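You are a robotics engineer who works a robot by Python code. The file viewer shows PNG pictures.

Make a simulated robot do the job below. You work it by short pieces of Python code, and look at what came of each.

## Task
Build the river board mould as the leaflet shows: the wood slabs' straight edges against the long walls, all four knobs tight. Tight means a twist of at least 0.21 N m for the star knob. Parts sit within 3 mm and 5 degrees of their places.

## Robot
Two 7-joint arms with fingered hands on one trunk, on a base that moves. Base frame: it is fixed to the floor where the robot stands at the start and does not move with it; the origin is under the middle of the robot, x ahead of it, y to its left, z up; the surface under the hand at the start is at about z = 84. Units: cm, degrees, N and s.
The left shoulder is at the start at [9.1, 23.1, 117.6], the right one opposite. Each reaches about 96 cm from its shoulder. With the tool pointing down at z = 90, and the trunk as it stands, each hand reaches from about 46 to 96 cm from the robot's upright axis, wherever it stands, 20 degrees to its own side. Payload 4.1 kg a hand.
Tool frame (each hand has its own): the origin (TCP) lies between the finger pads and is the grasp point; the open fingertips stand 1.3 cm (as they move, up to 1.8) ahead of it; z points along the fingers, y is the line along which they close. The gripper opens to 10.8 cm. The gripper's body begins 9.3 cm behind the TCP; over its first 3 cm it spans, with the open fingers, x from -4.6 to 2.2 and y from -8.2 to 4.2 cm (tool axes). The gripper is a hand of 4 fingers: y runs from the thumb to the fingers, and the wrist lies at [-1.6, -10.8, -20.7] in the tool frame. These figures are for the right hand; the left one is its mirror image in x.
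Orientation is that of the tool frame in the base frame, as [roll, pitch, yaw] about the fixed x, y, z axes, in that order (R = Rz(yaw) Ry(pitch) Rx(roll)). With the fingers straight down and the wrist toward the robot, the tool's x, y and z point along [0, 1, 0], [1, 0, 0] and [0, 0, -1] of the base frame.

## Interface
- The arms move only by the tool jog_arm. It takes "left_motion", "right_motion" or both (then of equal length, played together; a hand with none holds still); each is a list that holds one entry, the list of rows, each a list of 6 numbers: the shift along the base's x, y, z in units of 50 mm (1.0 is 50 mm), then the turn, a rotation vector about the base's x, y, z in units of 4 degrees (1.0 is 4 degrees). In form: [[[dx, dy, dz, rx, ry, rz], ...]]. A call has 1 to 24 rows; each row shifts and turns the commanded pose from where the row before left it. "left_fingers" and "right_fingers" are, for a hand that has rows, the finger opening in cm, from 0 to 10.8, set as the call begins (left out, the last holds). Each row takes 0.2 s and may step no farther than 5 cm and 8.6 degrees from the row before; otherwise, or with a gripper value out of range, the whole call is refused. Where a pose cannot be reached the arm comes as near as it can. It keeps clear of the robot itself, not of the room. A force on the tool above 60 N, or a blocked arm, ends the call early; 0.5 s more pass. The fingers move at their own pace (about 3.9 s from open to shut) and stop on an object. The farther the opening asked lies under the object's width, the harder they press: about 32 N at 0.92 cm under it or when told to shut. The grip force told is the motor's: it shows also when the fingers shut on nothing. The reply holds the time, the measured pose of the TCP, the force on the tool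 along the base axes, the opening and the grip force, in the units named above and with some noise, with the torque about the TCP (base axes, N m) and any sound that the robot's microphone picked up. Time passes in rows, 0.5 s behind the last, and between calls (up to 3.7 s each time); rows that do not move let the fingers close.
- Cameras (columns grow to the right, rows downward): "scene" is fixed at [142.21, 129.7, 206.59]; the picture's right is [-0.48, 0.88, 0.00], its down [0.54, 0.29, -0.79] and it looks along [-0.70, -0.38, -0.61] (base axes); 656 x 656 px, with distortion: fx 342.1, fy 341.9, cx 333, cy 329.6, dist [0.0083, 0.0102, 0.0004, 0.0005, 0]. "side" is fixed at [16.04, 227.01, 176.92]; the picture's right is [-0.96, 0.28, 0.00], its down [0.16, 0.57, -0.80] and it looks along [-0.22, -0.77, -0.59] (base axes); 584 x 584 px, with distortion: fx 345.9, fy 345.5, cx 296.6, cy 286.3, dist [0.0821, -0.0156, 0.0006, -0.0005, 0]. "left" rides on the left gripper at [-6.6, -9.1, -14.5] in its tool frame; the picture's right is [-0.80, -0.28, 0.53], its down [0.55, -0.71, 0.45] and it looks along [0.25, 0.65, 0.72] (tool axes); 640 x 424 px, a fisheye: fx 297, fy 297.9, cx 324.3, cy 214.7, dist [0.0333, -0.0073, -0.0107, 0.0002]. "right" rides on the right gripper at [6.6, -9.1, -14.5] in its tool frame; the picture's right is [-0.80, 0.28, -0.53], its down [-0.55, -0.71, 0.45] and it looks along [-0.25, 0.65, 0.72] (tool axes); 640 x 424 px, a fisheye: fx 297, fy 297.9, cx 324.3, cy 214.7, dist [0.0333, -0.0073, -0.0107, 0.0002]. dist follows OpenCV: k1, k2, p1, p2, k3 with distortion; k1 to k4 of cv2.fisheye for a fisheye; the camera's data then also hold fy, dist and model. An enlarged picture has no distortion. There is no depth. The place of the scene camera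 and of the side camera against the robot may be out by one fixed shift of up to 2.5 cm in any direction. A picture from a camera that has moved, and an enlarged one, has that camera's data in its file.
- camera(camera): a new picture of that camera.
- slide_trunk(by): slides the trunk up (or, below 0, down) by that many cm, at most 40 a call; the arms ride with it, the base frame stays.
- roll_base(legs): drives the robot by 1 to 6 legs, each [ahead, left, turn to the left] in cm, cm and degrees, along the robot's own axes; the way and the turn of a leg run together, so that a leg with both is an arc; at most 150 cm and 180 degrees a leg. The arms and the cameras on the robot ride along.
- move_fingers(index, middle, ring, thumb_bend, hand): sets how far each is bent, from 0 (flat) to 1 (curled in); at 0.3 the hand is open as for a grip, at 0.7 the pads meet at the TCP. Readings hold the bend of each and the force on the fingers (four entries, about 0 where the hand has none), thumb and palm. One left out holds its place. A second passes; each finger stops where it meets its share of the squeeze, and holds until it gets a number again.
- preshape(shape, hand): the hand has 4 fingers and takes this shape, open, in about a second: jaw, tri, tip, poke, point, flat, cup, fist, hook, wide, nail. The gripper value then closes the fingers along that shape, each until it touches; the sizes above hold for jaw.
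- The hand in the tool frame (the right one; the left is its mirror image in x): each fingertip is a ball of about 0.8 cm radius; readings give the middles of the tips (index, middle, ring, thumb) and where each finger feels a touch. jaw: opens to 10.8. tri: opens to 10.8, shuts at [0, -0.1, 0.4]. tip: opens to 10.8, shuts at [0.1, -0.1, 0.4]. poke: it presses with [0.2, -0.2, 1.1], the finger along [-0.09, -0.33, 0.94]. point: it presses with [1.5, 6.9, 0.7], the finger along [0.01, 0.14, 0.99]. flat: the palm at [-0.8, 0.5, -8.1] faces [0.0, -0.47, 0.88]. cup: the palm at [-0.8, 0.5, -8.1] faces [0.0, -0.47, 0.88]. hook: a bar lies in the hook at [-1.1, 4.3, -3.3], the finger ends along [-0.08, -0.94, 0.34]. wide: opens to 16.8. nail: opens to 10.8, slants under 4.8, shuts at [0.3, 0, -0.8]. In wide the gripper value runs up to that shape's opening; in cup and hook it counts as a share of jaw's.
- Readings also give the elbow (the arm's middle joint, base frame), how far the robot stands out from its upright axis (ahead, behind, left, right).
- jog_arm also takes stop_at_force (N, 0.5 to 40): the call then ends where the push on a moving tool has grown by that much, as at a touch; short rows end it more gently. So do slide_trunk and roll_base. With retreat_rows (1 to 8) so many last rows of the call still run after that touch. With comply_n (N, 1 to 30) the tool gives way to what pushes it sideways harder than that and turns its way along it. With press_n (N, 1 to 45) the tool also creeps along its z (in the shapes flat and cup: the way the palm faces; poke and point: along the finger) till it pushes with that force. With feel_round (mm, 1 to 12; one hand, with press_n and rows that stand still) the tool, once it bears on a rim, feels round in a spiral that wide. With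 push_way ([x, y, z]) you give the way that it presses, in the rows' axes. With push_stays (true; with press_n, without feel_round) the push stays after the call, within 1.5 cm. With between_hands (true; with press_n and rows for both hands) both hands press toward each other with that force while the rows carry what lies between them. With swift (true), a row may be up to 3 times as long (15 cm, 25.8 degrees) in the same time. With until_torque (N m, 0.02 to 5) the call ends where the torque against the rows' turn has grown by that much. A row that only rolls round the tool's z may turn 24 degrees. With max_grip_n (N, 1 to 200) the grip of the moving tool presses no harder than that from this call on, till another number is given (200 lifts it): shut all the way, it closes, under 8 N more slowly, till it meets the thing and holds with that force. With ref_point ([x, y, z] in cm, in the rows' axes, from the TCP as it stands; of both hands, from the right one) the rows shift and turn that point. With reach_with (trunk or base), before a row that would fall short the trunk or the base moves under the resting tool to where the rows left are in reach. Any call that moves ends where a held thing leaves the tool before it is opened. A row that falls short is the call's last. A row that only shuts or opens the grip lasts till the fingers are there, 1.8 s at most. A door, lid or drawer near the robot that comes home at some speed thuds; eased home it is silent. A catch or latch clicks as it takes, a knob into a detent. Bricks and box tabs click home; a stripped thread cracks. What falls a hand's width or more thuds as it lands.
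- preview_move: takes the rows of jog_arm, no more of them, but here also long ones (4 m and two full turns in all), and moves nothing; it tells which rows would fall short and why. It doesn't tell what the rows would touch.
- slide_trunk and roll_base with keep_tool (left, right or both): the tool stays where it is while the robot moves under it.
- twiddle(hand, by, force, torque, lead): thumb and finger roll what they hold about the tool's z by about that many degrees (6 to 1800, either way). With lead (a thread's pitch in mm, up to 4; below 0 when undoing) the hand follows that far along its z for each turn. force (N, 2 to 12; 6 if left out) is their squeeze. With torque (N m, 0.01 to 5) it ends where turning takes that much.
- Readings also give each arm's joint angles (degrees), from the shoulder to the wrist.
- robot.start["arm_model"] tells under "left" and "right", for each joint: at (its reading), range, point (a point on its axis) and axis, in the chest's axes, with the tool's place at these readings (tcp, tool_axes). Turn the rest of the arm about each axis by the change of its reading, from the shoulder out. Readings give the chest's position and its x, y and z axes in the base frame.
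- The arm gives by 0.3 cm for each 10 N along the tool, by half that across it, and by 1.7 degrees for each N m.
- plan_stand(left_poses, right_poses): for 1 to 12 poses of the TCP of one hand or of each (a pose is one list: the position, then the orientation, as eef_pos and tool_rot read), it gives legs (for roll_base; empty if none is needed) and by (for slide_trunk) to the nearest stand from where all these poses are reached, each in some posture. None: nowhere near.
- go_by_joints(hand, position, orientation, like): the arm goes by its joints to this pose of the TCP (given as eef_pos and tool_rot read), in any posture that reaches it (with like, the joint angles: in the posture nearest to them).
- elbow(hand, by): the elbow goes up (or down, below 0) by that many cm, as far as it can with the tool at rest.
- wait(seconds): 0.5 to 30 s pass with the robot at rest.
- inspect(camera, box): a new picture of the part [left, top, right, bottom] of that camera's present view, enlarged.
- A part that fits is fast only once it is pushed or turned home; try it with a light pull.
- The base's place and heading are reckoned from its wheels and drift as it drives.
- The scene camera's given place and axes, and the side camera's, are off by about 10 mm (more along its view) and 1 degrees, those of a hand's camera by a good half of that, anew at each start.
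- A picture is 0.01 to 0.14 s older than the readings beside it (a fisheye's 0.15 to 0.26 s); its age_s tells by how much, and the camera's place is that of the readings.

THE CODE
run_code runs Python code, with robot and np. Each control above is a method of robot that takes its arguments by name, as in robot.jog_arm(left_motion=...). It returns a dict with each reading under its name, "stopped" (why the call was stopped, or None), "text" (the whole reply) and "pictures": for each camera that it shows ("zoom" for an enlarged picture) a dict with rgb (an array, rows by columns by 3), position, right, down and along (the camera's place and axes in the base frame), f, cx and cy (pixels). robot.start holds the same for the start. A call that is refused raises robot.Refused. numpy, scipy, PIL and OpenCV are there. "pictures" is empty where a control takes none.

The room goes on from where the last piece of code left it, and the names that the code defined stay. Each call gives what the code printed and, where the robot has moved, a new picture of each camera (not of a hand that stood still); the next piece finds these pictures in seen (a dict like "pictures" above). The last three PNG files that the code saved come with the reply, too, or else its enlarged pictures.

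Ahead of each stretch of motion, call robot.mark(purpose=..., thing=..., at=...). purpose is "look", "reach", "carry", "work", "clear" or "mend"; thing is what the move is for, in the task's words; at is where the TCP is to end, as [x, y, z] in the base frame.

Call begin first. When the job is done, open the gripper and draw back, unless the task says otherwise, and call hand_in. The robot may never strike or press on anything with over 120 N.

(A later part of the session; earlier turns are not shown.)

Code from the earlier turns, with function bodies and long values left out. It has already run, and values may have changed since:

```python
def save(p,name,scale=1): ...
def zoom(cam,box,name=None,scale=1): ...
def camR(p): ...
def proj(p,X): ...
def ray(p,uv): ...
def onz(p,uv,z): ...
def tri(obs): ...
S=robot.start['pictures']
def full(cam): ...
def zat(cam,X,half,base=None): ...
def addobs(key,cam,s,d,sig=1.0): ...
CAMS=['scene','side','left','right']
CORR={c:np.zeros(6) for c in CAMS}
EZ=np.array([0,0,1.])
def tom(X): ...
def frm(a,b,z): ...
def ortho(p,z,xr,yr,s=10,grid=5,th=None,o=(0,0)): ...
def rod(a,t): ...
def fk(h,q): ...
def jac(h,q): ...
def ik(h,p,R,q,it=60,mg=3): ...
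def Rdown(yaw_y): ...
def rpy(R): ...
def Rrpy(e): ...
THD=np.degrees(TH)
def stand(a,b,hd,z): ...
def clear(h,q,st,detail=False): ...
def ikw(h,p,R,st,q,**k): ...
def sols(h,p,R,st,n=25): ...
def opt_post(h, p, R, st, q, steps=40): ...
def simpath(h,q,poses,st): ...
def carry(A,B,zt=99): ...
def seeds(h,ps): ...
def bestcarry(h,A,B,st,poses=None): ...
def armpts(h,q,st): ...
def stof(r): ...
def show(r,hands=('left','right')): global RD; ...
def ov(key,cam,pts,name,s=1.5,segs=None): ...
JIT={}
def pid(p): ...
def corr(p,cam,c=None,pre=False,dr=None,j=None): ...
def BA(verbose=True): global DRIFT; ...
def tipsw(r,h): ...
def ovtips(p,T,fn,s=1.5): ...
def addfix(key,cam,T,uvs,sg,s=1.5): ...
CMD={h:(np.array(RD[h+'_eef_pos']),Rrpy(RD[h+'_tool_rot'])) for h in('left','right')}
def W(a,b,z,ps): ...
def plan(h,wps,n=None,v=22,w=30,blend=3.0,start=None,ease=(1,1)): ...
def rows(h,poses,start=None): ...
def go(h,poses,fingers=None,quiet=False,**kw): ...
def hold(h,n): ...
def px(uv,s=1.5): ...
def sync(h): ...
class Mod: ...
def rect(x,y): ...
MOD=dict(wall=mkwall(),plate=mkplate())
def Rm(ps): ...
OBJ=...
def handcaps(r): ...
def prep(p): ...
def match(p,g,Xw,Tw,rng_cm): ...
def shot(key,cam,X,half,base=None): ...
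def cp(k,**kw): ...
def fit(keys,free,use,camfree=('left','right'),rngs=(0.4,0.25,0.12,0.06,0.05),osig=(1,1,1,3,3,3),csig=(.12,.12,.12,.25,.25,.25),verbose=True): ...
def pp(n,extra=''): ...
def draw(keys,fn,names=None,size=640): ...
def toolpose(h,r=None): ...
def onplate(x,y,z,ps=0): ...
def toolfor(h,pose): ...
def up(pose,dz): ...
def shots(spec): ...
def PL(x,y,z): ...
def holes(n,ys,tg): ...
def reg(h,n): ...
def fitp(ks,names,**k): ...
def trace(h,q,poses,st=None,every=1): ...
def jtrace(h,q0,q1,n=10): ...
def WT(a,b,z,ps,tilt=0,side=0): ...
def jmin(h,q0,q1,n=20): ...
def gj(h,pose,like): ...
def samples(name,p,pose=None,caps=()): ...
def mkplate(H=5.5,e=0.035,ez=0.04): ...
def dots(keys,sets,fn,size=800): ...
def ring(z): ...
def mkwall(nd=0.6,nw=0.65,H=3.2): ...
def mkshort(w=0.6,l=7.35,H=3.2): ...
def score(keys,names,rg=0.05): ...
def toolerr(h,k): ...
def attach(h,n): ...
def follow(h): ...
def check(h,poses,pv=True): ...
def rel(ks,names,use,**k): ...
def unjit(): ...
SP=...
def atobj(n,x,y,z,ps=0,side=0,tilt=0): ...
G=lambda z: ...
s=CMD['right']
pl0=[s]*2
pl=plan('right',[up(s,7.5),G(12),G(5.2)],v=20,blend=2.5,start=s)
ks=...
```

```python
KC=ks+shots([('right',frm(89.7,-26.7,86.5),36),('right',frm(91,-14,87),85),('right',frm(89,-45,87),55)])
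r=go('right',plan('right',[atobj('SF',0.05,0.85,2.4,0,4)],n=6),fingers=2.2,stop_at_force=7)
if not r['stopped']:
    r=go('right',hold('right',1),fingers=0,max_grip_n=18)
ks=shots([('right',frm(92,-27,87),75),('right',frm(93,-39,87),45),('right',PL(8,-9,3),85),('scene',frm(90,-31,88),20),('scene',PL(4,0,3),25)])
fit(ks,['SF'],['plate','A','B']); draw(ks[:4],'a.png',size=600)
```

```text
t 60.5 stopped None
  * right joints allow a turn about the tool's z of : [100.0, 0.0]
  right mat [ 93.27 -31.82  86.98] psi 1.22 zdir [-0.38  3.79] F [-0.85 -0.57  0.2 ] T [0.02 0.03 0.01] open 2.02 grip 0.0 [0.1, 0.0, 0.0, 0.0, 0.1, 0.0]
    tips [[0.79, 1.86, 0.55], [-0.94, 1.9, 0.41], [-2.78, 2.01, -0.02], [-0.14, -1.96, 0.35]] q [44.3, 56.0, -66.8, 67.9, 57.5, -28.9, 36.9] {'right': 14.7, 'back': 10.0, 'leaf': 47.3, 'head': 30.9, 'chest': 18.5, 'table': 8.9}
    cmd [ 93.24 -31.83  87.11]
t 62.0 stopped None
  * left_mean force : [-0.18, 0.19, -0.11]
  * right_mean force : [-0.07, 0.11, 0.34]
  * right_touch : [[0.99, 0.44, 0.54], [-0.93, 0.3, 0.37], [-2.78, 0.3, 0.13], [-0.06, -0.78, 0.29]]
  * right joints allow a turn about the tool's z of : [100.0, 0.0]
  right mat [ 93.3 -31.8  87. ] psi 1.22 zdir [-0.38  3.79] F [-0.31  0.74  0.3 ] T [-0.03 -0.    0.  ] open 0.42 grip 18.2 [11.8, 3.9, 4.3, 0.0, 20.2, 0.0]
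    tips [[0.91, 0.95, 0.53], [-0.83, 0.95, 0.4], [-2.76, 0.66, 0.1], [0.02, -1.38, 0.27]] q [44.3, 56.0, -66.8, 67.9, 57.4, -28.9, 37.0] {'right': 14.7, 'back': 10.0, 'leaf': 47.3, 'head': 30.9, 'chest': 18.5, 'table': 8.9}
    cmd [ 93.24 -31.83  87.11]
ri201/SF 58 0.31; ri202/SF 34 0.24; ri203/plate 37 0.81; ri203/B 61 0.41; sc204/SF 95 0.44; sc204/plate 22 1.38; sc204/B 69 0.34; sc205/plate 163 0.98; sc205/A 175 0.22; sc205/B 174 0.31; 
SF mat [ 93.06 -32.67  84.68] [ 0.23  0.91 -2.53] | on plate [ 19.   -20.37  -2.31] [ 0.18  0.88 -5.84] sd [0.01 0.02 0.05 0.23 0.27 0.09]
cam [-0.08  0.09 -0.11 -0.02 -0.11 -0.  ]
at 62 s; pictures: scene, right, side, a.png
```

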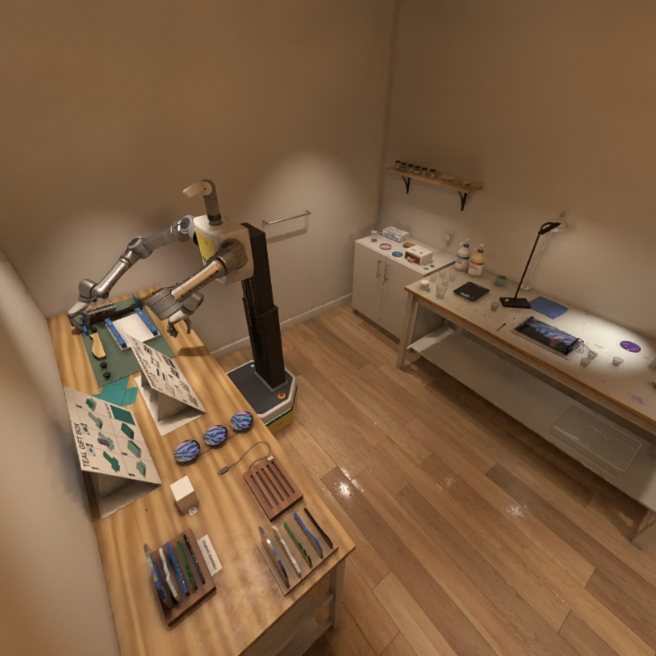

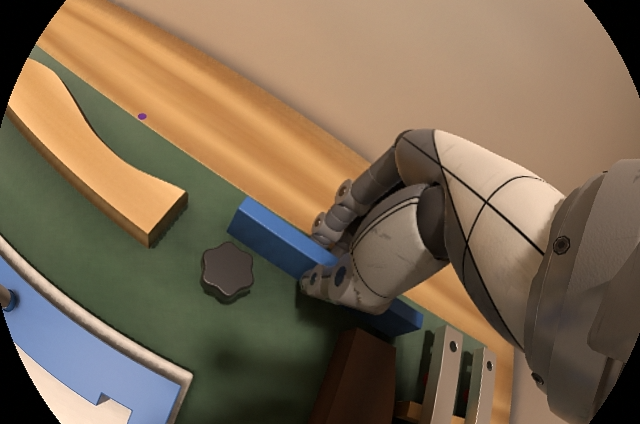

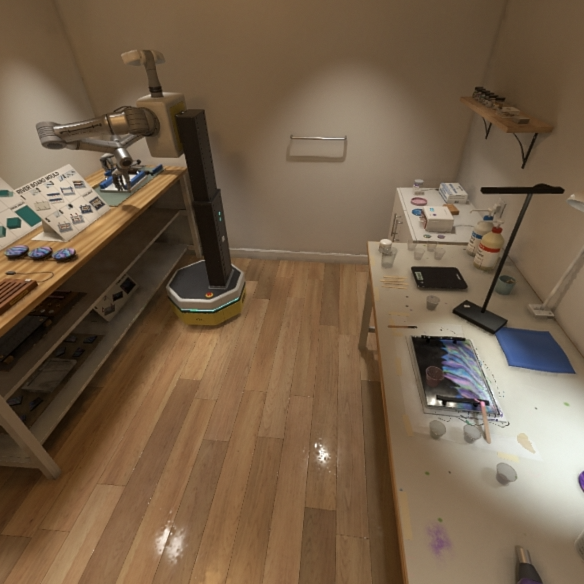

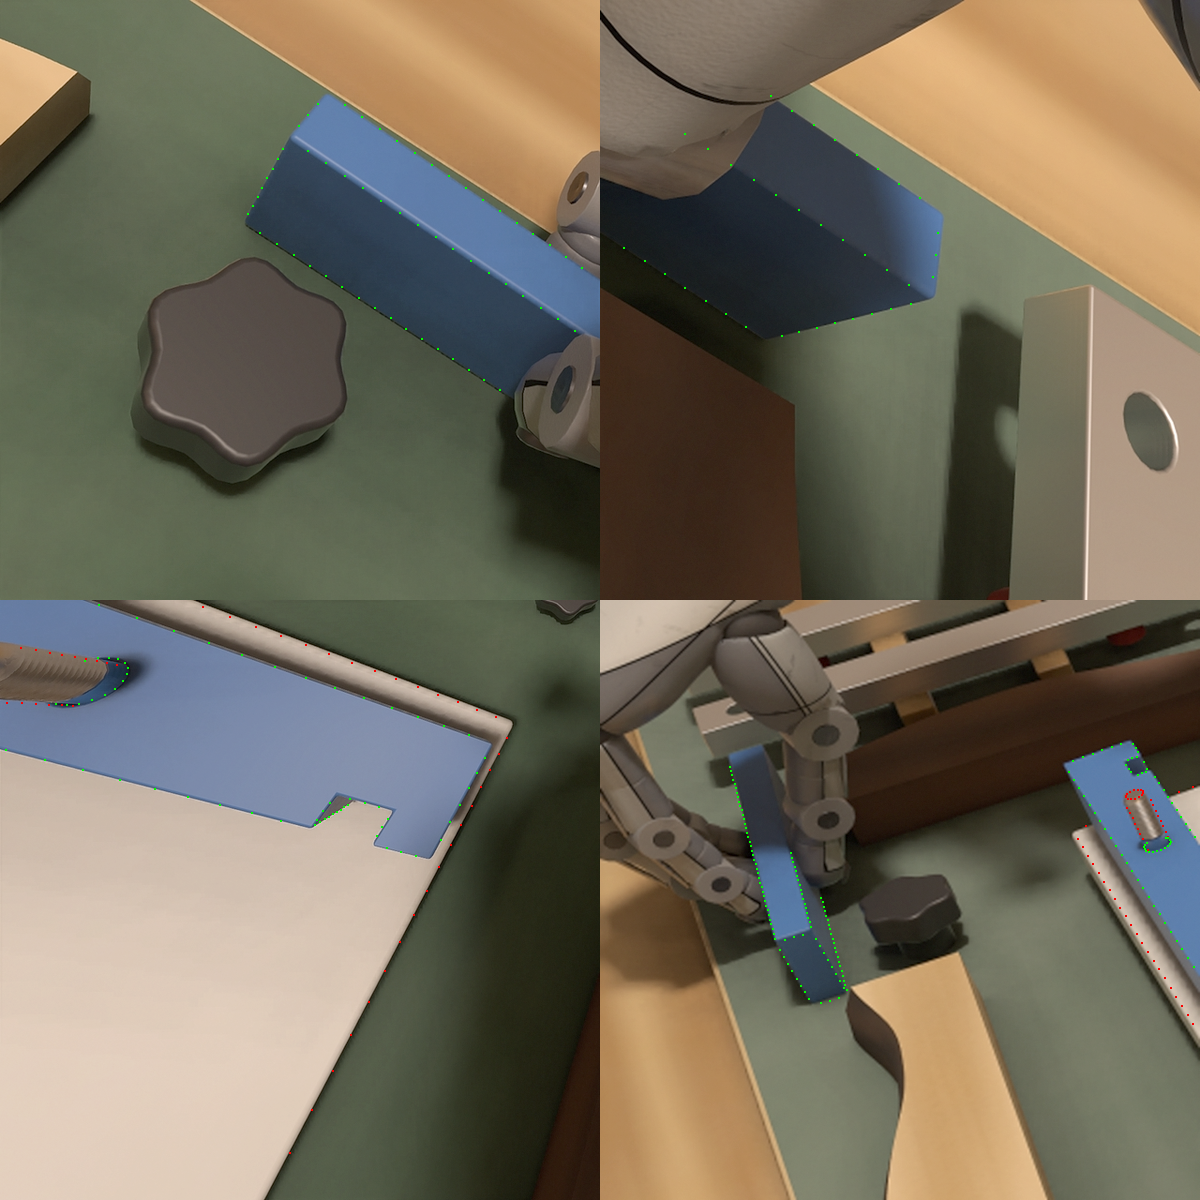

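```python
attach('right','SF'); T=toolfor('right',onplate(0.03,-12.48,3.65,90))
pl=plan('right',[up(CMD['right'],8.3),up(T,1.8),T],v=16,w=34,blend=1.7,n=22)
def slot(n,y):
    _,t,R=OBJ[n]; out=[]
    for w in('A','B'):
        _,tw,Rw=OBJ[w]; _,t0,R0=OBJ['plate']
        c=tw+Rw@np.array([0.6,y if w=='A' else -y,3.2]); e=min([t+R@np.array([0,s*7.35,0]) for s in(1,-1)],key=lambda x:np.linalg.norm(x-c))
        out.append(R0.T@(e-c))
    print('end offsets near',out[0].round(3).tolist(),'far',out[1].round(3).tolist())
def slotpose(y,z):
    cs=[OBJ[w][1]+OBJ[w][2]@np.array([0.6,y if w=='A' else -y,3.2]) for w in 'AB']; _,t0,R0=OBJ['plate']
    a,b=[R0.T@(c-t0) for c in cs]; m=(a+b)/2
    return onplate(m[0],m[1],z,90+np.degrees(np.arctan2(b[1]-a[1],b[0]-a[0])))
if check('right',pl):
    robot.mark(purpose='carry',thing='first short wall',at=up(T,-3.65)[0].round(1).tolist())
    r=go('right',pl); follow('right')
    SP=[('right',PL(-6.5,-12,4),62),('right',PL(7,-12.5,4),52),('right',PL(-6,0,3),75),('scene',PL(4,-11,4),14),('scene',PL(-4,-11,4),14),('scene',PL(0,4,3),28)]
    ks=shots(SP); rel(ks,['SF','A','B'],[],osig=dict(SF=(1,1,1,3,3,3),A=(.05,.05,.02,.05,.1,.2),B=(.05,.05,.02,.05,.1,.2))); draw(ks,'a.png',size=560); slot('SF',-12.5)
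```

```text
n 22 max step 2.94 cm 6.33 deg sim q [ 42.  69. -56.  88. 118. -68. -82.] clear 8.7 margin 45 err 0.02 dq 12
t 66.9 stopped None
  * right_touch : [[0.73, 0.43, 0.51], [-0.94, 0.28, 0.38], [-2.73, 0.16, 0.07], [-0.04, -0.82, 0.32]]
  * right joints allow a turn about the tool's z of : [50.0, -130.0]
  right mat [ 72.91 -25.82  93.23] psi 96.95 zdir [-4.05  0.21] F [-0.71  0.14 -0.5 ] T [ 0.02  0.05 -0.01] open 0.31 grip 18.2 [11.5, 3.4, 4.0, 0.1, 19.0, 0.1]
    tips [[0.73, 1.01, 0.49], [-0.83, 0.95, 0.4], [-2.83, 0.55, 0.0], [0.03, -1.32, 0.25]] q [41.4, 69.7, -55.3, 89.0, 117.5, -68.1, -80.2] {'right': 8.9, 'back': 26.1, 'leaf': 43.5, 'head': 31.7, 'chest': 21.1, 'table': 14.9}
    cmd [ 72.81 -25.83  93.08]
ri206/SF 16 1.56; ri206/A 78 0.33; ri206/plate 26 0.40; ri207/SF 25 0.44; ri207/B 62 0.63; ri207/plate 2 0.63; ri208/SF 7 1.38; ri208/A 126 0.22; ri208/plate 113 0.29; sc209/SF 99 0.42; sc209/A 47 0.34; sc209/B 136 0.14; sc209/plate 88 1.63; sc210/SF 61 0.45; sc210/A 214 0.36; sc210/B 40 0.12; sc210/plate 140 0.46; sc211/SF 86 0.39; sc211/A 255 0.25; sc211/B 158 0.13; sc211/plate 223 0.84; 
SF mat [ 73.99 -26.17  90.78] [-2.8  -1.53 94.27] | on plate [  0.33 -12.78   3.77] [-2.81 -1.48 90.97] sd [0.02 0.01 0.01 0.08 0.34 0.08]
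A mat [ 64.97 -13.92  86.97] [0.08 0.05 3.32] | on plate [-7.97 -0.04 -0.05] [0.03 0.03 0.02] sd [0.01 0.01 0.01 0.03 0.08 0.03]
B mat [ 80.92 -12.91  86.99] [  -0.11   -0.12 -176.57] | on plate [ 8.02  0.05 -0.02] [  -0.06   -0.1  -179.87] sd [0.01 0.02 0.01 0.04 0.09 0.04]
cam [ 0.02 -0.01 -0.17  0.   -0.07 -0.18]
cam [-0.1   0.02  0.28  0.01 -0.02 -0.  ]
end offsets near [0.358, -0.354, 0.271] far [0.22, -0.209, 0.968]
at 67 s; pictures: scene, right, side, a.png
```

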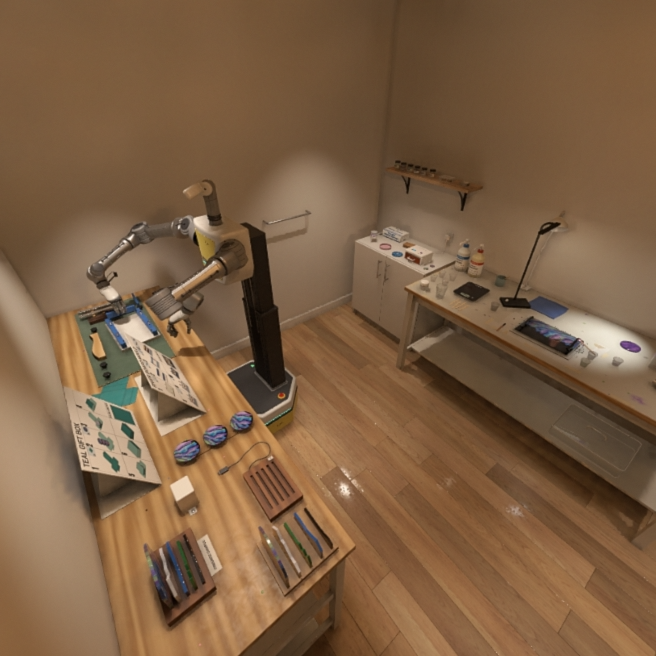

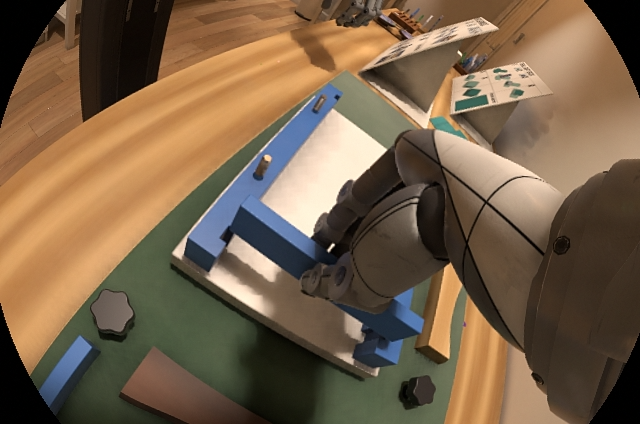

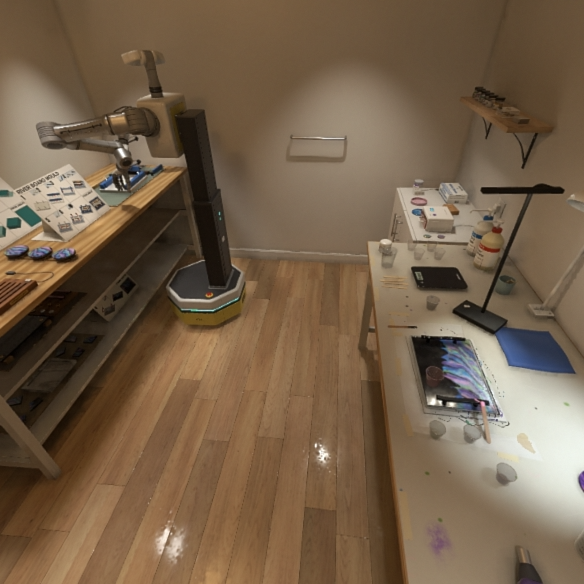

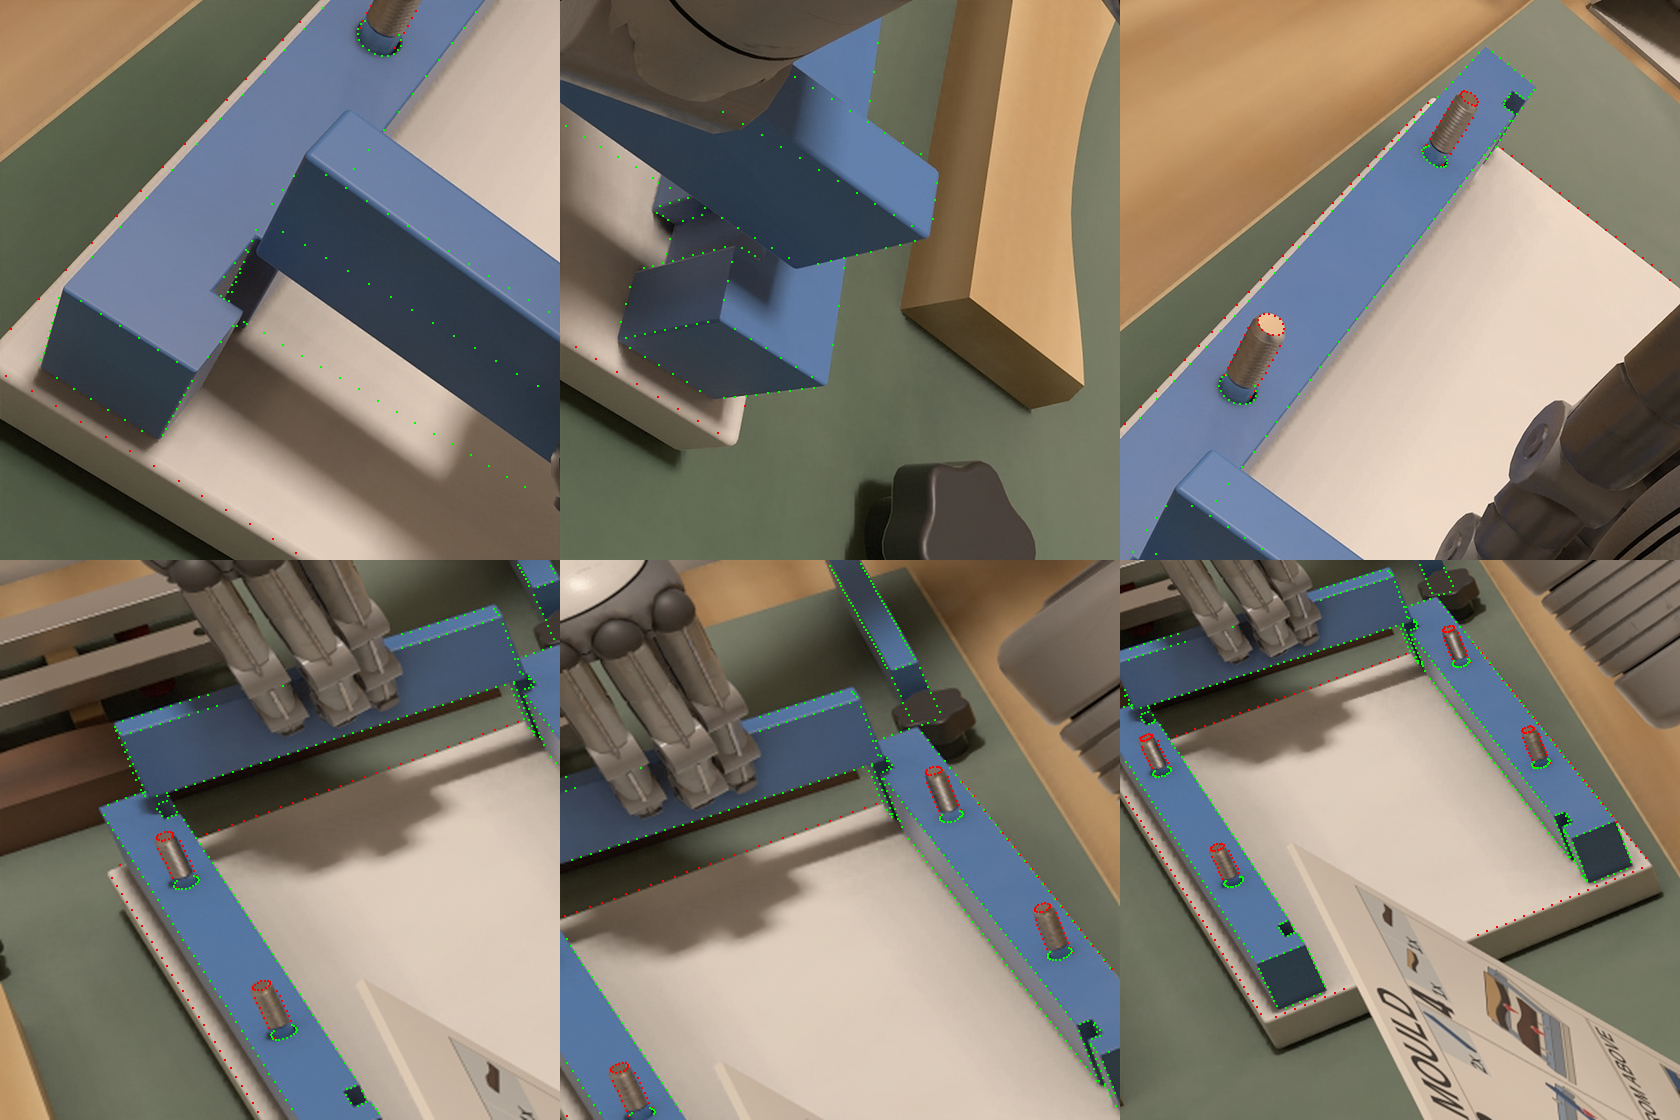

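```python
def multi(ks,n,yaws=(-5,-2.5,0,2.5),dxs=(0,)):
    t0,R0=OBJ[n][1].copy(),OBJ[n][2].copy(); res=[]
    for yw in yaws:
        for dx in dxs:
            OBJ[n][1]=t0+R0[:,0]*dx; OBJ[n][2]=R0@rod(EZ,np.radians(yw))
            fit(ks,[n],[],camfree=(),verbose=False,rngs=(.35,.2,.1,.05)); res.append((score(ks,[n]),OBJ[n][1].copy(),OBJ[n][2].copy()))
    print([x[0] for x in res]); b=min(res,key=lambda x:x[0]); OBJ[n][1],OBJ[n][2]=b[1],b[2]
WS=dict(A=(.05,.05,.02,.05,.1,.2),B=(.05,.05,.02,.05,.1,.2))
follow('right'); multi(ks,'SF')
rel(ks,['SF','A','B'],[],osig=dict(SF=(1,1,1,3,3,3),**WS),rngs=(.1,.06,.04)); draw(ks[:2]+ks[3:5],'a.png',size=750); slot('SF',-12.5)
for w,l,H in[(.6,7.35,3.1),(.6,7.3,3.1),(.6,7.37,3.15),(.58,7.33,3.1),(.58,7.33,3.15),(.57,7.32,3.12)]:
    MOD['short']=mkshort(w,l,H); fit(ks,['SF'],[],camfree=(),rngs=(.08,.04),verbose=False); print(w,l,H,score(ks,['SF'])); slot('SF',-12.5)
```

```text
[0.587, 0.586, 0.588, 1.205]
ri206/SF 49 0.19; ri206/A 90 0.30; ri206/plate 25 0.30; ri207/SF 39 0.33; ri207/B 64 0.62; ri207/plate 2 0.08; ri208/SF 24 0.24; ri208/A 126 0.22; ri208/plate 113 0.23; sc209/SF 104 0.79; sc209/A 47 0.30; sc209/B 137 0.14; sc209/plate 80 1.61; sc210/SF 70 0.79; sc210/A 214 0.36; sc210/B 40 0.13; sc210/plate 137 0.47; sc211/SF 94 0.65; sc211/A 254 0.28; sc211/B 159 0.13; sc211/plate 223 0.83; 
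SF mat [ 73.86 -25.8   91.01] [-0.59 -0.51 90.39] | on plate [  0.22 -12.41   4.01] [-0.61 -0.46 87.08] sd [0.02 0.01 0.01 0.07 0.19 0.07]
A mat [ 64.97 -13.93  86.96] [0.09 0.02 3.32] | on plate [-7.97 -0.04 -0.06] [0.04 0.01 0.01] sd [0.01 0.01 0.01 0.03 0.08 0.03]
B mat [ 80.93 -12.92  86.98] [  -0.11   -0.11 -176.55] | on plate [ 8.03  0.05 -0.03] [  -0.06   -0.09 -179.85] sd [0.01 0.02 0.01 0.04 0.09 0.04]
cam [ 0.01 -0.01 -0.19 -0.02 -0.06 -0.19]
cam [-0.11  0.    0.27  0.01 -0.01 -0.02]
end offsets near [0.246, 0.513, 0.798] far [0.101, -0.322, 0.928]
0.6 7.35 3.1 0.577
end offsets near [0.246, 0.513, 0.798] far [0.1, -0.322, 0.927]
0.6 7.3 3.1 0.729
end offsets near [0.203, 0.512, 0.793] far [0.055, -0.357, 0.962]
0.6 7.37 3.15 0.41
end offsets near [0.265, 0.528, 0.757] far [0.119, -0.308, 0.889]
0.58 7.33 3.1 0.852
end offsets near [0.231, 0.51, 0.778] far [0.083, -0.368, 0.962]
0.58 7.33 3.15 0.665
end offsets near [0.234, 0.534, 0.732] far [0.085, -0.351, 0.921]
0.57 7.32 3.12 0.83
end offsets near [0.224, 0.519, 0.745] far [0.074, -0.384, 0.955]
at 67 s; pictures: a.png
```

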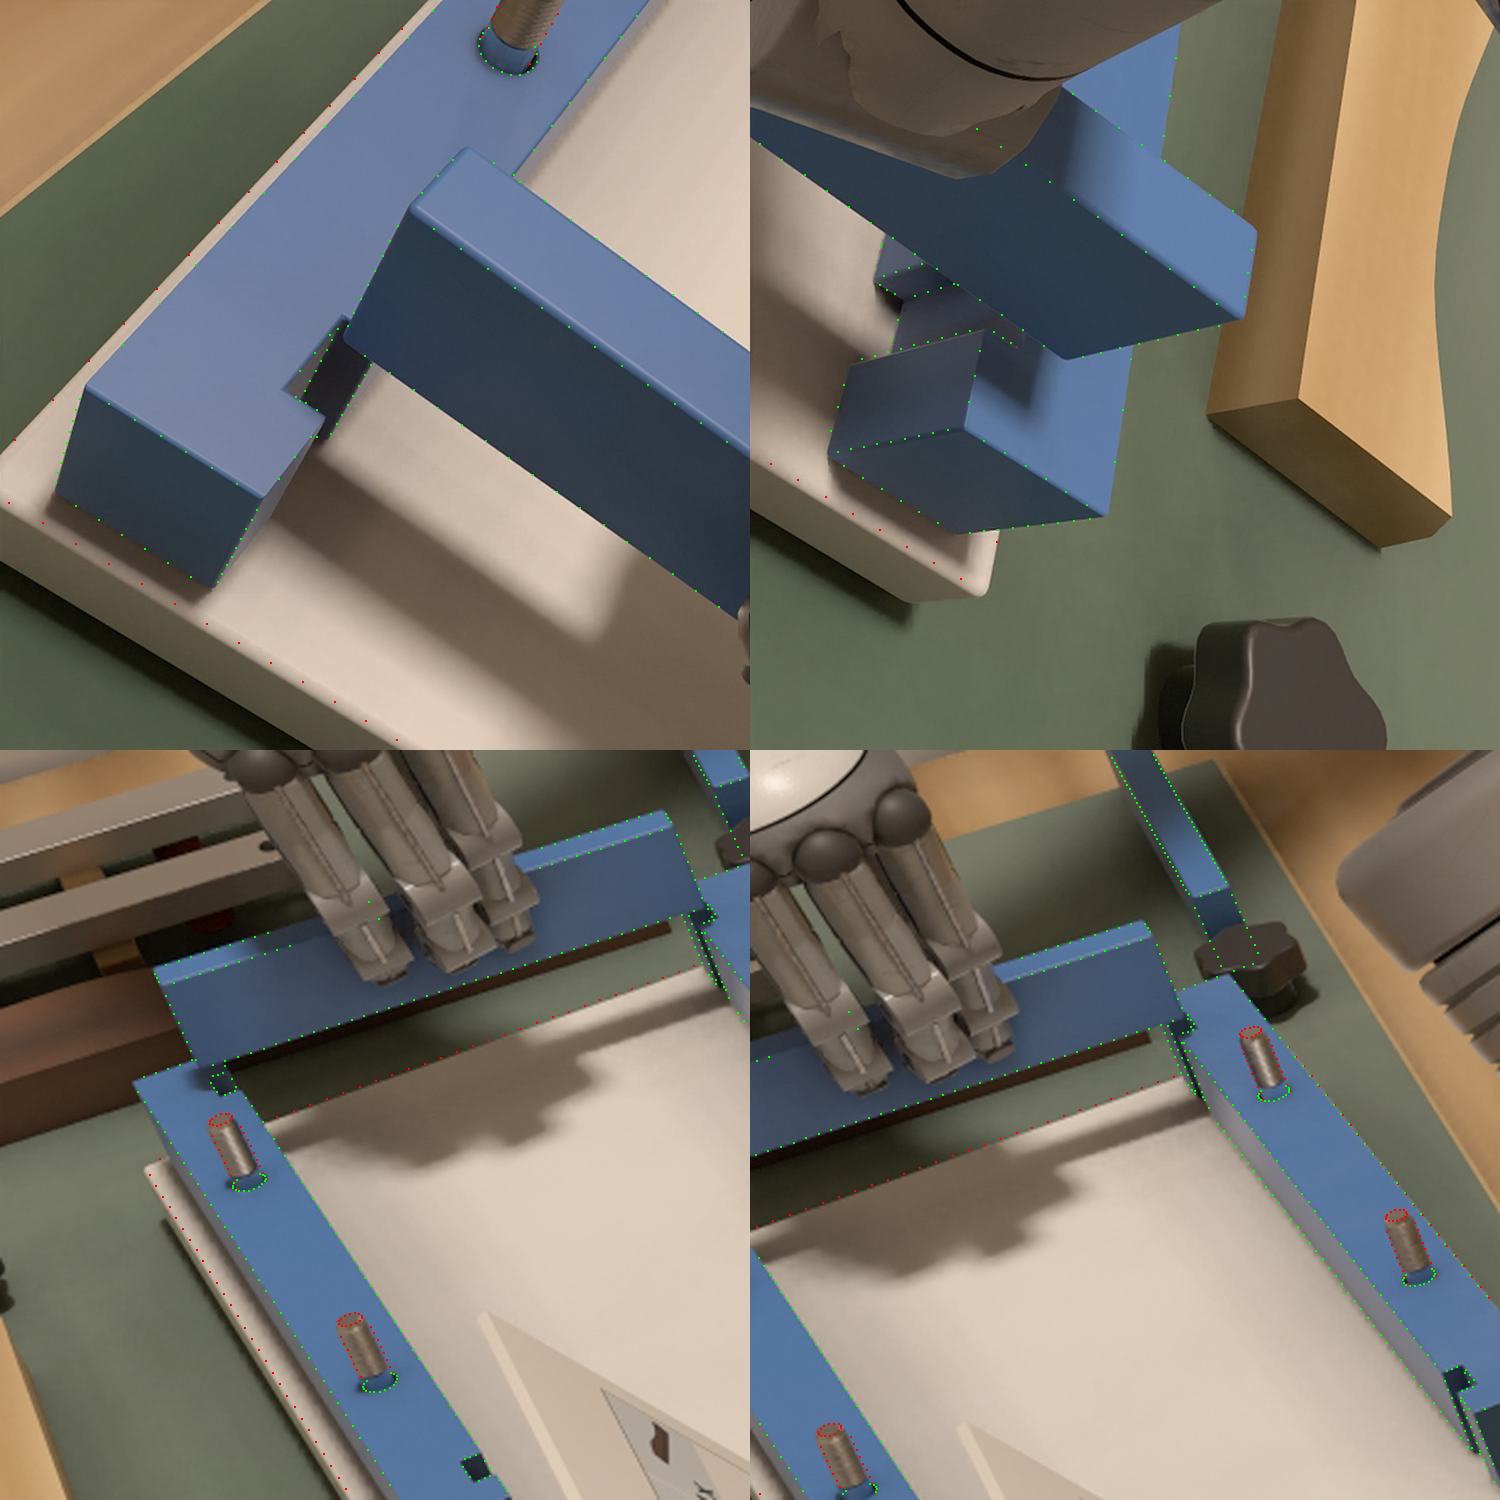

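```python
MOD['short']=mkshort(.6,7.36,3.16); fit(ks,['SF'],[],camfree=(),rngs=(.08,.04),verbose=False); print(score(ks,['SF']))
attach('right','SF')
r=go('right',plan('right',[toolfor('right',slotpose(-12.5,3.42))],n=4)); follow('right')
ks=shots(SP); rel(ks,[],['A','B'],verbose=False); multi(ks,'SF',(-1.5,0,1.5))
rel(ks,['SF','A','B'],[],osig=dict(SF=(1,1,1,3,3,3),**WS),rngs=(.1,.06,.04)); draw(ks[:2],'a.png',size=750); slot('SF',-12.5)
```

```text
0.446
t 68.2 stopped None
  * right_touch : [[0.88, 0.52, 0.46], [-0.84, 0.28, 0.31], [-2.69, 0.14, -0.03], [0.01, -0.76, 0.28]]
  * right joints allow a turn about the tool's z of : [50.0, -120.0]
  right mat [ 72.77 -25.93  92.76] psi 100.19 zdir [-4.64 -0.73] F [ 0.89 -0.06 -0.3 ] T [ 0.01 -0.02  0.02] open 0.38 grip 17.7 [11.5, 3.5, 3.8, 0.0, 18.7, 0.1]
    tips [[0.73, 1.01, 0.49], [-0.83, 0.95, 0.4], [-2.83, 0.55, 0.0], [0.03, -1.32, 0.25]] q [42.2, 68.5, -55.8, 87.5, 116.7, -70.8, -82.3] {'right': 9.4, 'back': 25.4, 'leaf': 43.6, 'head': 31.6, 'chest': 20.9, 'table': 14.7}
    cmd [ 72.66 -25.98  92.55]
[0.655, 0.642, 0.652]
ri212/SF 53 0.41; ri212/A 89 0.41; ri212/plate 29 0.11; ri213/SF 37 0.81; ri213/B 66 0.55; ri213/plate 1 1.13; ri214/SF 16 0.29; ri214/A 125 0.25; ri214/plate 108 0.25; sc215/SF 106 0.54; sc215/A 47 0.26; sc215/B 132 0.12; sc215/plate 66 1.74; sc216/SF 73 0.31; sc216/A 212 0.37; sc216/B 41 0.07; sc216/plate 124 0.41; sc217/SF 100 0.37; sc217/A 255 0.27; sc217/B 154 0.11; sc217/plate 207 0.61; 
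SF mat [ 73.78 -25.99  90.51] [ 0.06 -0.01 93.48] | on plate [  0.13 -12.59   3.5 ] [ 0.04  0.04 90.18] sd [0.02 0.01 0.01 0.08 0.22 0.07]
A mat [ 64.97 -13.93  86.95] [0.09 0.02 3.31] | on plate [-7.96 -0.05 -0.06] [0.04 0.   0.01] sd [0.01 0.01 0.01 0.03 0.08 0.03]
B mat [ 80.94 -12.94  86.98] [  -0.1    -0.09 -176.55] | on plate [ 8.04  0.02 -0.04] [  -0.05   -0.07 -179.85] sd [0.01 0.02 0.01 0.04 0.09 0.04]
cam [ 0.16 -0.04 -0.24 -0.19 -0.09 -0.05]
cam [-0.08 -0.05  0.15 -0.01 -0.01 -0.  ]
end offsets near [0.145, -0.066, 0.383] far [0.009, -0.088, 0.346]
at 68 s; pictures: scene, right, side, a.png
```

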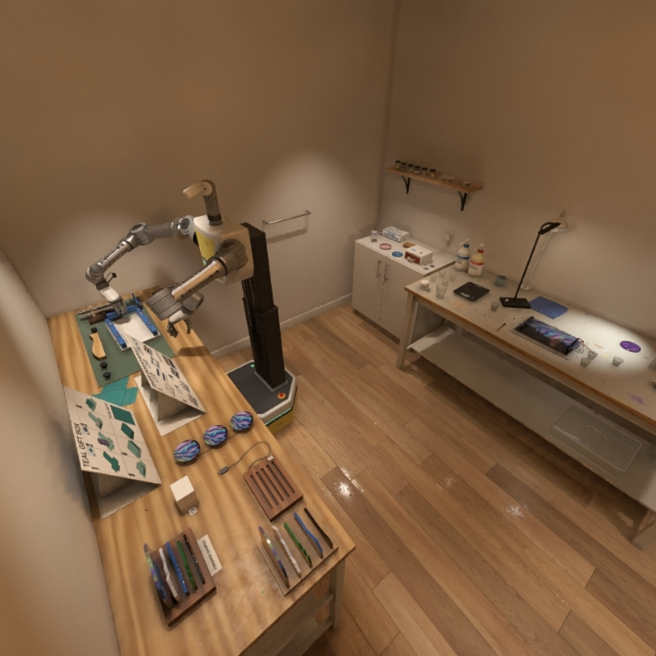

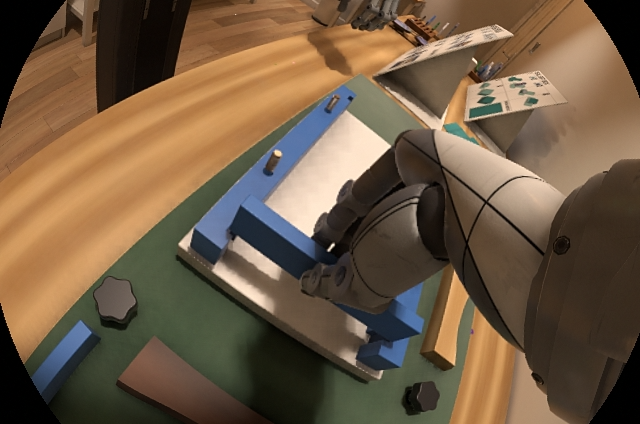

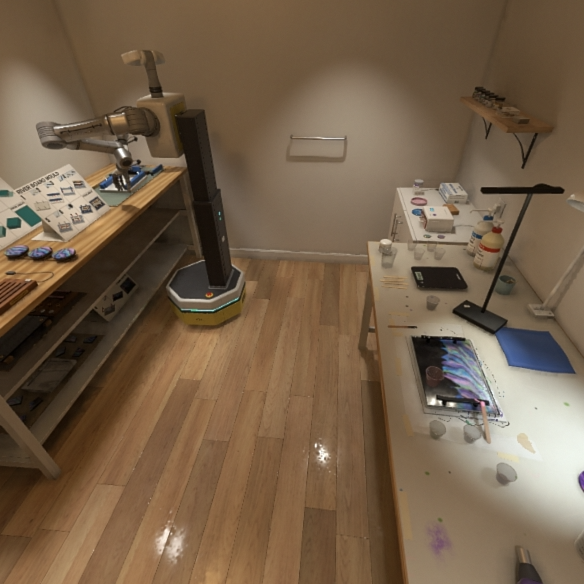

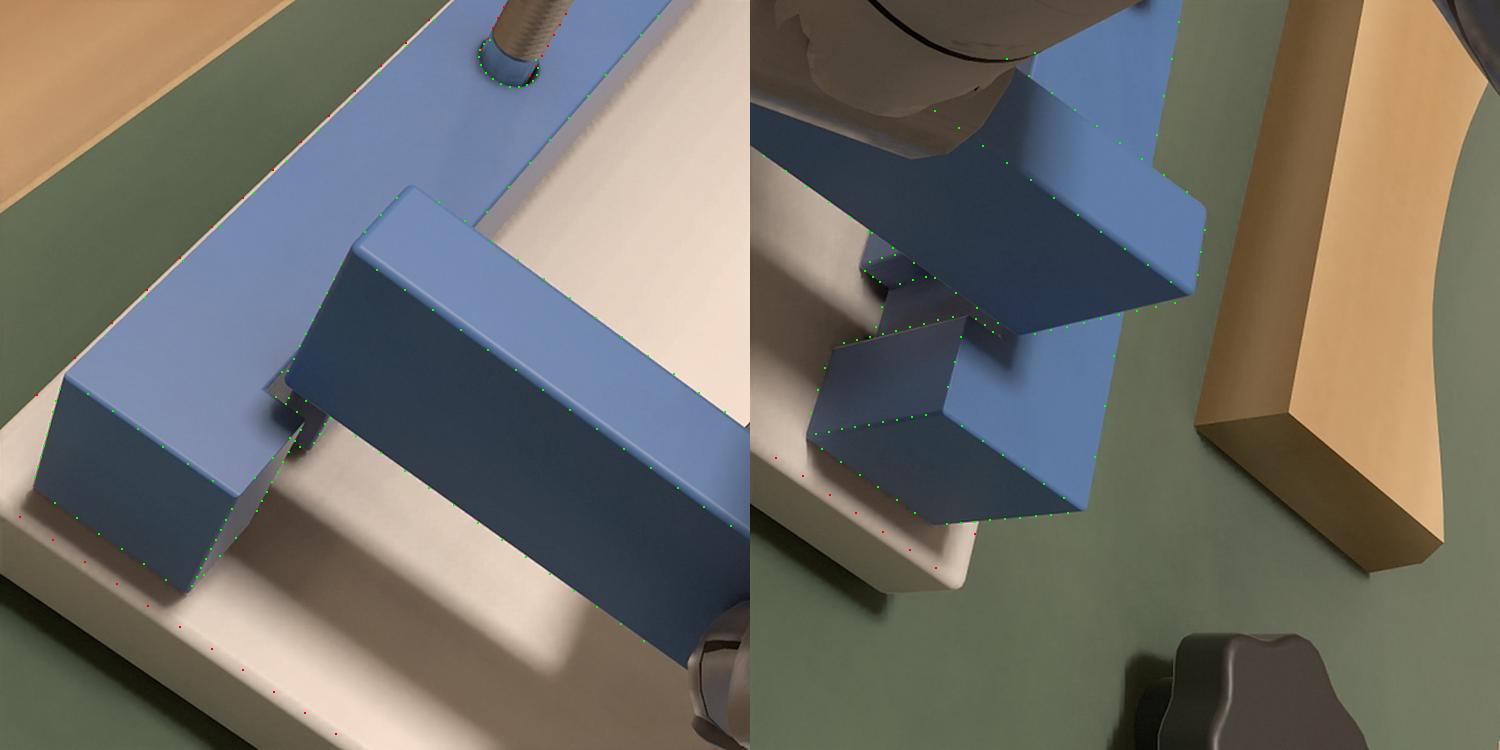

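```python
attach('right','SF')
pl=plan('right',[toolfor('right',slotpose(-12.5,3.3))],n=2,ease=(0,0))
pl+=plan('right',[toolfor('right',slotpose(-12.5,2.8))],n=3,start=pl[-1],ease=(0,0))
pl+=plan('right',[toolfor('right',slotpose(-12.5,-0.18))],n=9,start=pl[-1],ease=(0,1))
r=go('right',pl,stop_at_force=6); follow('right')
ks=shots(SP); rel(ks,[],['A','B'],verbose=False); multi(ks,'SF',(-1.5,0,1.5))
rel(ks,['SF','A','B'],[],osig=dict(SF=(1,1,1,3,3,3),**WS),rngs=(.1,.06,.04)); draw(ks[:2],'a.png',size=750); slot('SF',-12.5)
```

```text
t 71.8 stopped stopped in row 14 (right hand): the force on the tool changed by as much as was asked; the commanded pose now lies on the row's line, as far along as the tool got
  * right_touch : [[0.94, 0.49, 0.58], [-0.96, 0.23, 0.33], [-2.71, 0.09, 0.12], [0.04, -0.83, 0.31]]
  * right joints allow a turn about the tool's z of : [50.0, -120.0]
  * stopped in row 14 (right hand) : the force on the tool changed by as much as was asked; the commanded pose now lies on the row's line, as far along as the tool got
  right mat [ 72.61 -25.84  89.21] psi 100.22 zdir [-4.29 -0.98] F [ 0.04 -0.09  1.9 ] T [-0.01  0.03  0.  ] open 0.38 grip 18.0 [11.6, 2.5, 3.8, 0.0, 18.5, 0.1]
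    tips [[0.79, 0.89, 0.48], [-0.99, 0.87, 0.45], [-2.83, 0.55, 0.0], [-0.01, -1.42, 0.32]] q [41.0, 65.7, -57.5, 84.4, 115.2, -68.8, -84.8] {'right': 10.3, 'back': 25.6, 'leaf': 43.4, 'head': 31.7, 'chest': 20.5, 'table': 11.2}
    cmd [ 72.61 -25.84  89.21]
[0.394, 0.393, 0.405]
ri218/SF 46 0.23; ri218/A 83 0.40; ri218/plate 8 0.28; ri219/SF 20 0.30; ri219/B 70 1.03; ri219/plate 1 0.40; ri220/A 128 0.22; ri220/plate 78 0.40; sc221/SF 82 0.30; sc221/A 34 0.26; sc221/B 139 0.14; sc221/plate 41 1.33; sc222/SF 70 0.25; sc222/A 203 0.35; sc222/B 41 0.09; sc222/plate 101 0.45; sc223/SF 82 0.23; sc223/A 243 0.30; sc223/B 159 0.12; sc223/plate 163 0.56; 
SF mat [ 73.67 -25.95  86.96] [-0.12  0.87 93.77] | on plate [  0.03 -12.55  -0.05] [-0.13  0.92 90.46] sd [0.02 0.01 0.01 0.07 0.35 0.07]
A mat [ 64.95 -13.93  86.96] [0.09 0.02 3.16] | on plate [-7.98 -0.04 -0.06] [ 0.04  0.01 -0.15] sd [0.01 0.01 0.01 0.03 0.08 0.03]
B mat [ 80.94 -12.91  86.98] [  -0.12   -0.07 -176.56] | on plate [ 8.04  0.05 -0.03] [  -0.07   -0.06 -179.87] sd [0.01 0.02 0.01 0.04 0.09 0.04]
cam [ 0.12  0.13 -0.06 -0.09  0.05 -0.11]
cam [-0.07  0.01  0.14  0.01 -0.01 -0.01]
end offsets near [0.093, -0.062, -3.196] far [-0.092, -0.032, -3.185]
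at 72 s; pictures: scene, right, side, a.png
```

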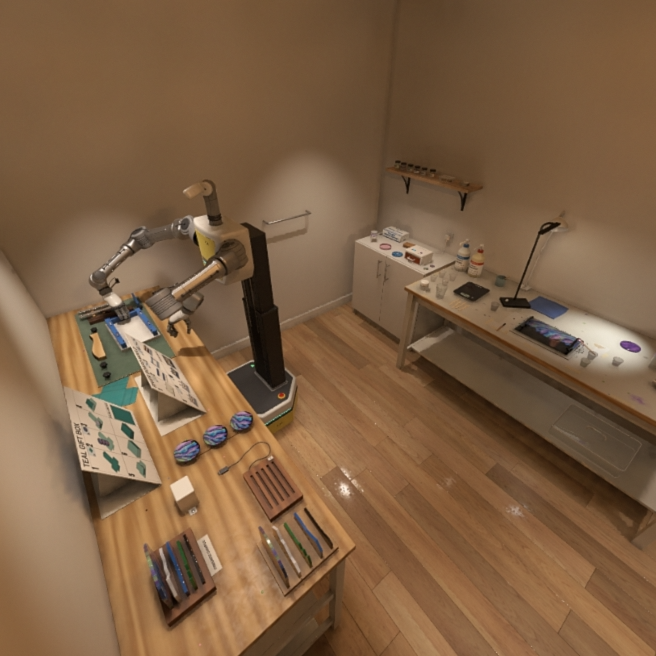

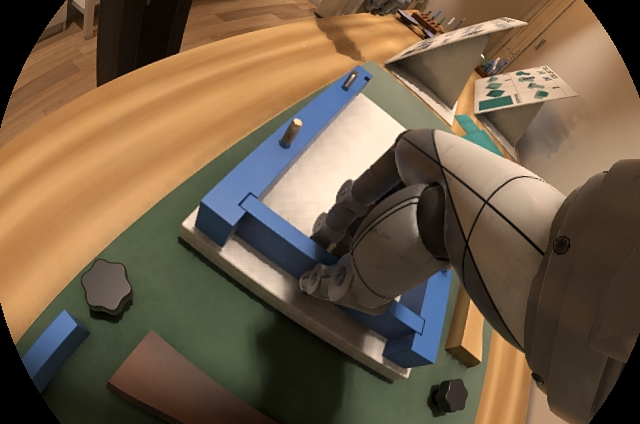

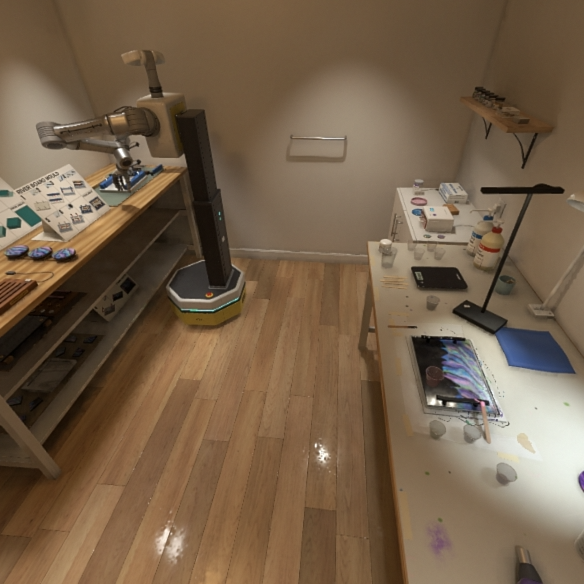

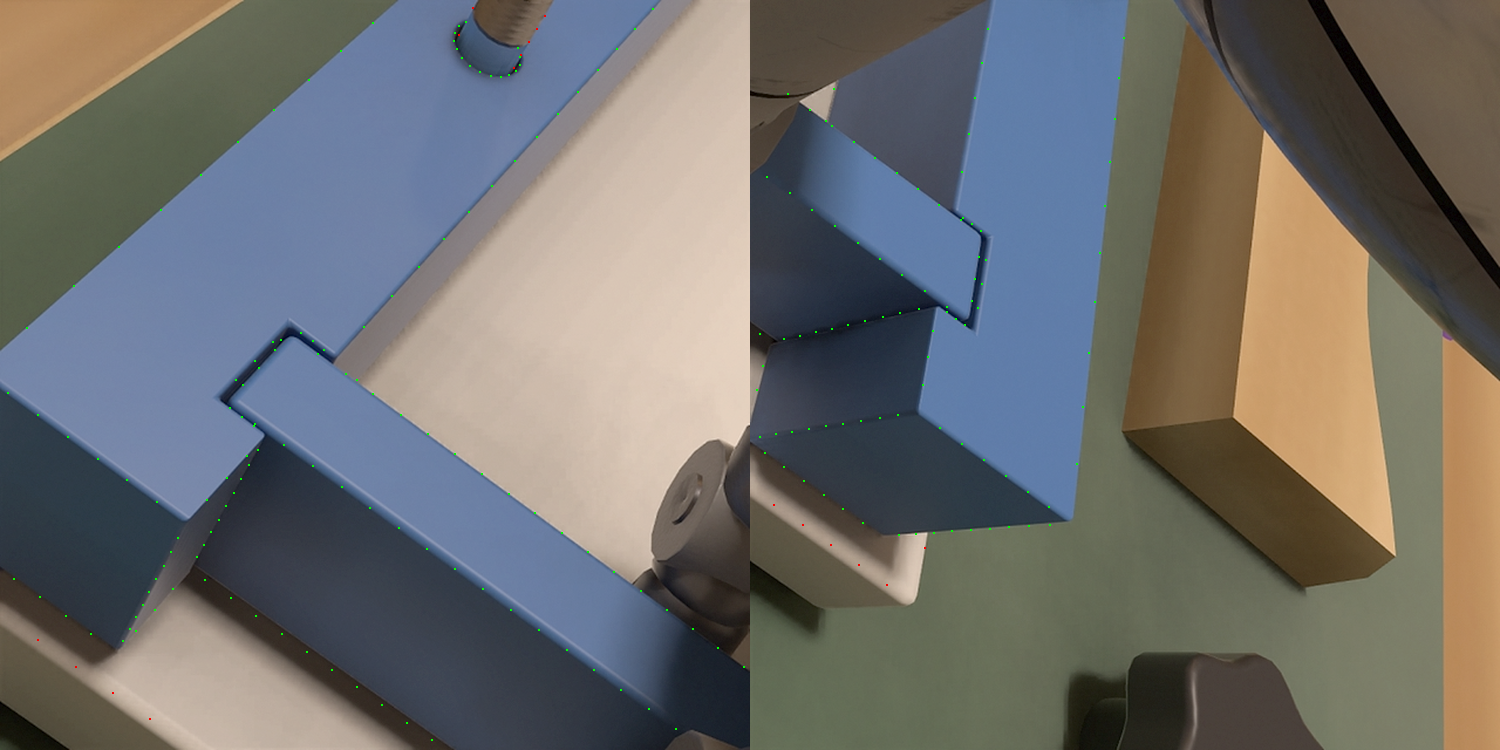

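```python
G=lambda z: atobj('SN',0.05,0.6,z,0,4)
s=CMD['right']
pl=plan('right',[up(s,6.5),WT(67,-36,95.5,15,0,4),G(9),G(5.2)],v=20,w=35,blend=2.5,n=22)
print(check('right',pl)); q=trace('right',RD['right_joint angles'],pl,every=2)
plC=plan('right',[G(12),WT(71.4,-1,96,97,0,4),WT(71.4,-1,89.3,97,0,4)],start=G(2.4),v=18,w=34,blend=2)
print(); q=trace('right',q,plC,every=2)
```

```text
n 22 max step 3.69 cm 6.56 deg sim q [-14.  86. -34. 104.  25. -14.  65.] clear 2.5 margin 29 err 0.01 dq 23
True
   [ 73. -26.  89.] [ 41.  65. -57.  83. 115. -69. -85.] 0.01 10.5
   [ 73. -26.  94.] [ 43.  69. -56.  88. 117. -71. -82.] 0.0 9.2
   [ 72. -27.  96.] [ 41.  74. -55.  93. 119. -64. -74.] 0.0 7.4
   [ 71. -29.  96.] [ 37.  79. -55.  98. 119. -54. -65.] 0.0 5.9
   [ 70. -30.  96.] [ 34.  84. -56. 102. 117. -43. -54.] 0.0 4.7
   [ 69. -32.  96.] [ 32.  89. -59. 108. 112. -31. -40.] 0.01 4.0
   [ 68. -33.  96.] [ 31.  93. -65. 113.  97. -19. -17.] 0.01 3.6
   [ 68. -35.  96.] [ 22.  95. -64. 115.  59. -13.  26.] 0.01 3.1
   [ 66. -38.  95.] [  2.  94. -46. 114.  36. -15.  54.] 0.0 2.6
   [ 64. -44.  93.] [-15.  92. -32. 108.  26. -14.  67.] 0.0 2.5
   [ 63. -45.  90.] [-14.  86. -34. 105.  25. -14.  65.] 0.0 2.7
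   [ 63. -45.  90.] [-14.  86. -34. 104.  25. -14.  65.] 0.0 2.7

   [ 63. -45.  87.] [-12.  82. -36. 101.  24. -14.  63.] 0.0 3.1
   [ 63. -45.  92.] [-15.  89. -32. 107.  26. -14.  67.] 0.0 2.5
   [ 64. -43.  97.] [-18.  97. -30. 112.  27. -12.  68.] 0.01 2.6
   [ 65. -37.  97.] [  2.  98. -48. 117.  35. -11.  53.] 0.01 2.7
   [ 66. -31.  96.] [ 22.  96. -65. 121.  51. -13.  32.] 0.01 3.1
   [ 67. -25.  96.] [ 37.  92. -75. 123.  67. -17.  10.] 0.01 3.9
   [ 68. -19.  96.] [ 46.  85. -78. 123.  80. -23.  -7.] 0.01 5.3
   [ 69. -13.  96.] [ 52.  78. -79. 121.  89. -30. -20.] 0.01 7.6
   [70. -8. 96.] [ 57.  69. -78. 116.  97. -38. -32.] 0.0 11.0
   [71. -2. 96.] [ 60.  59. -78. 110. 102. -46. -42.] 0.0 15.6
   [71. -1. 90.] [ 57.  54. -79. 104. 101. -44. -48.] 0.0 11.8
   [71. -1. 89.] [ 56.  53. -79. 102. 101. -44. -48.] 0.0 10.8
at 72 s; pictures: scene, side
```

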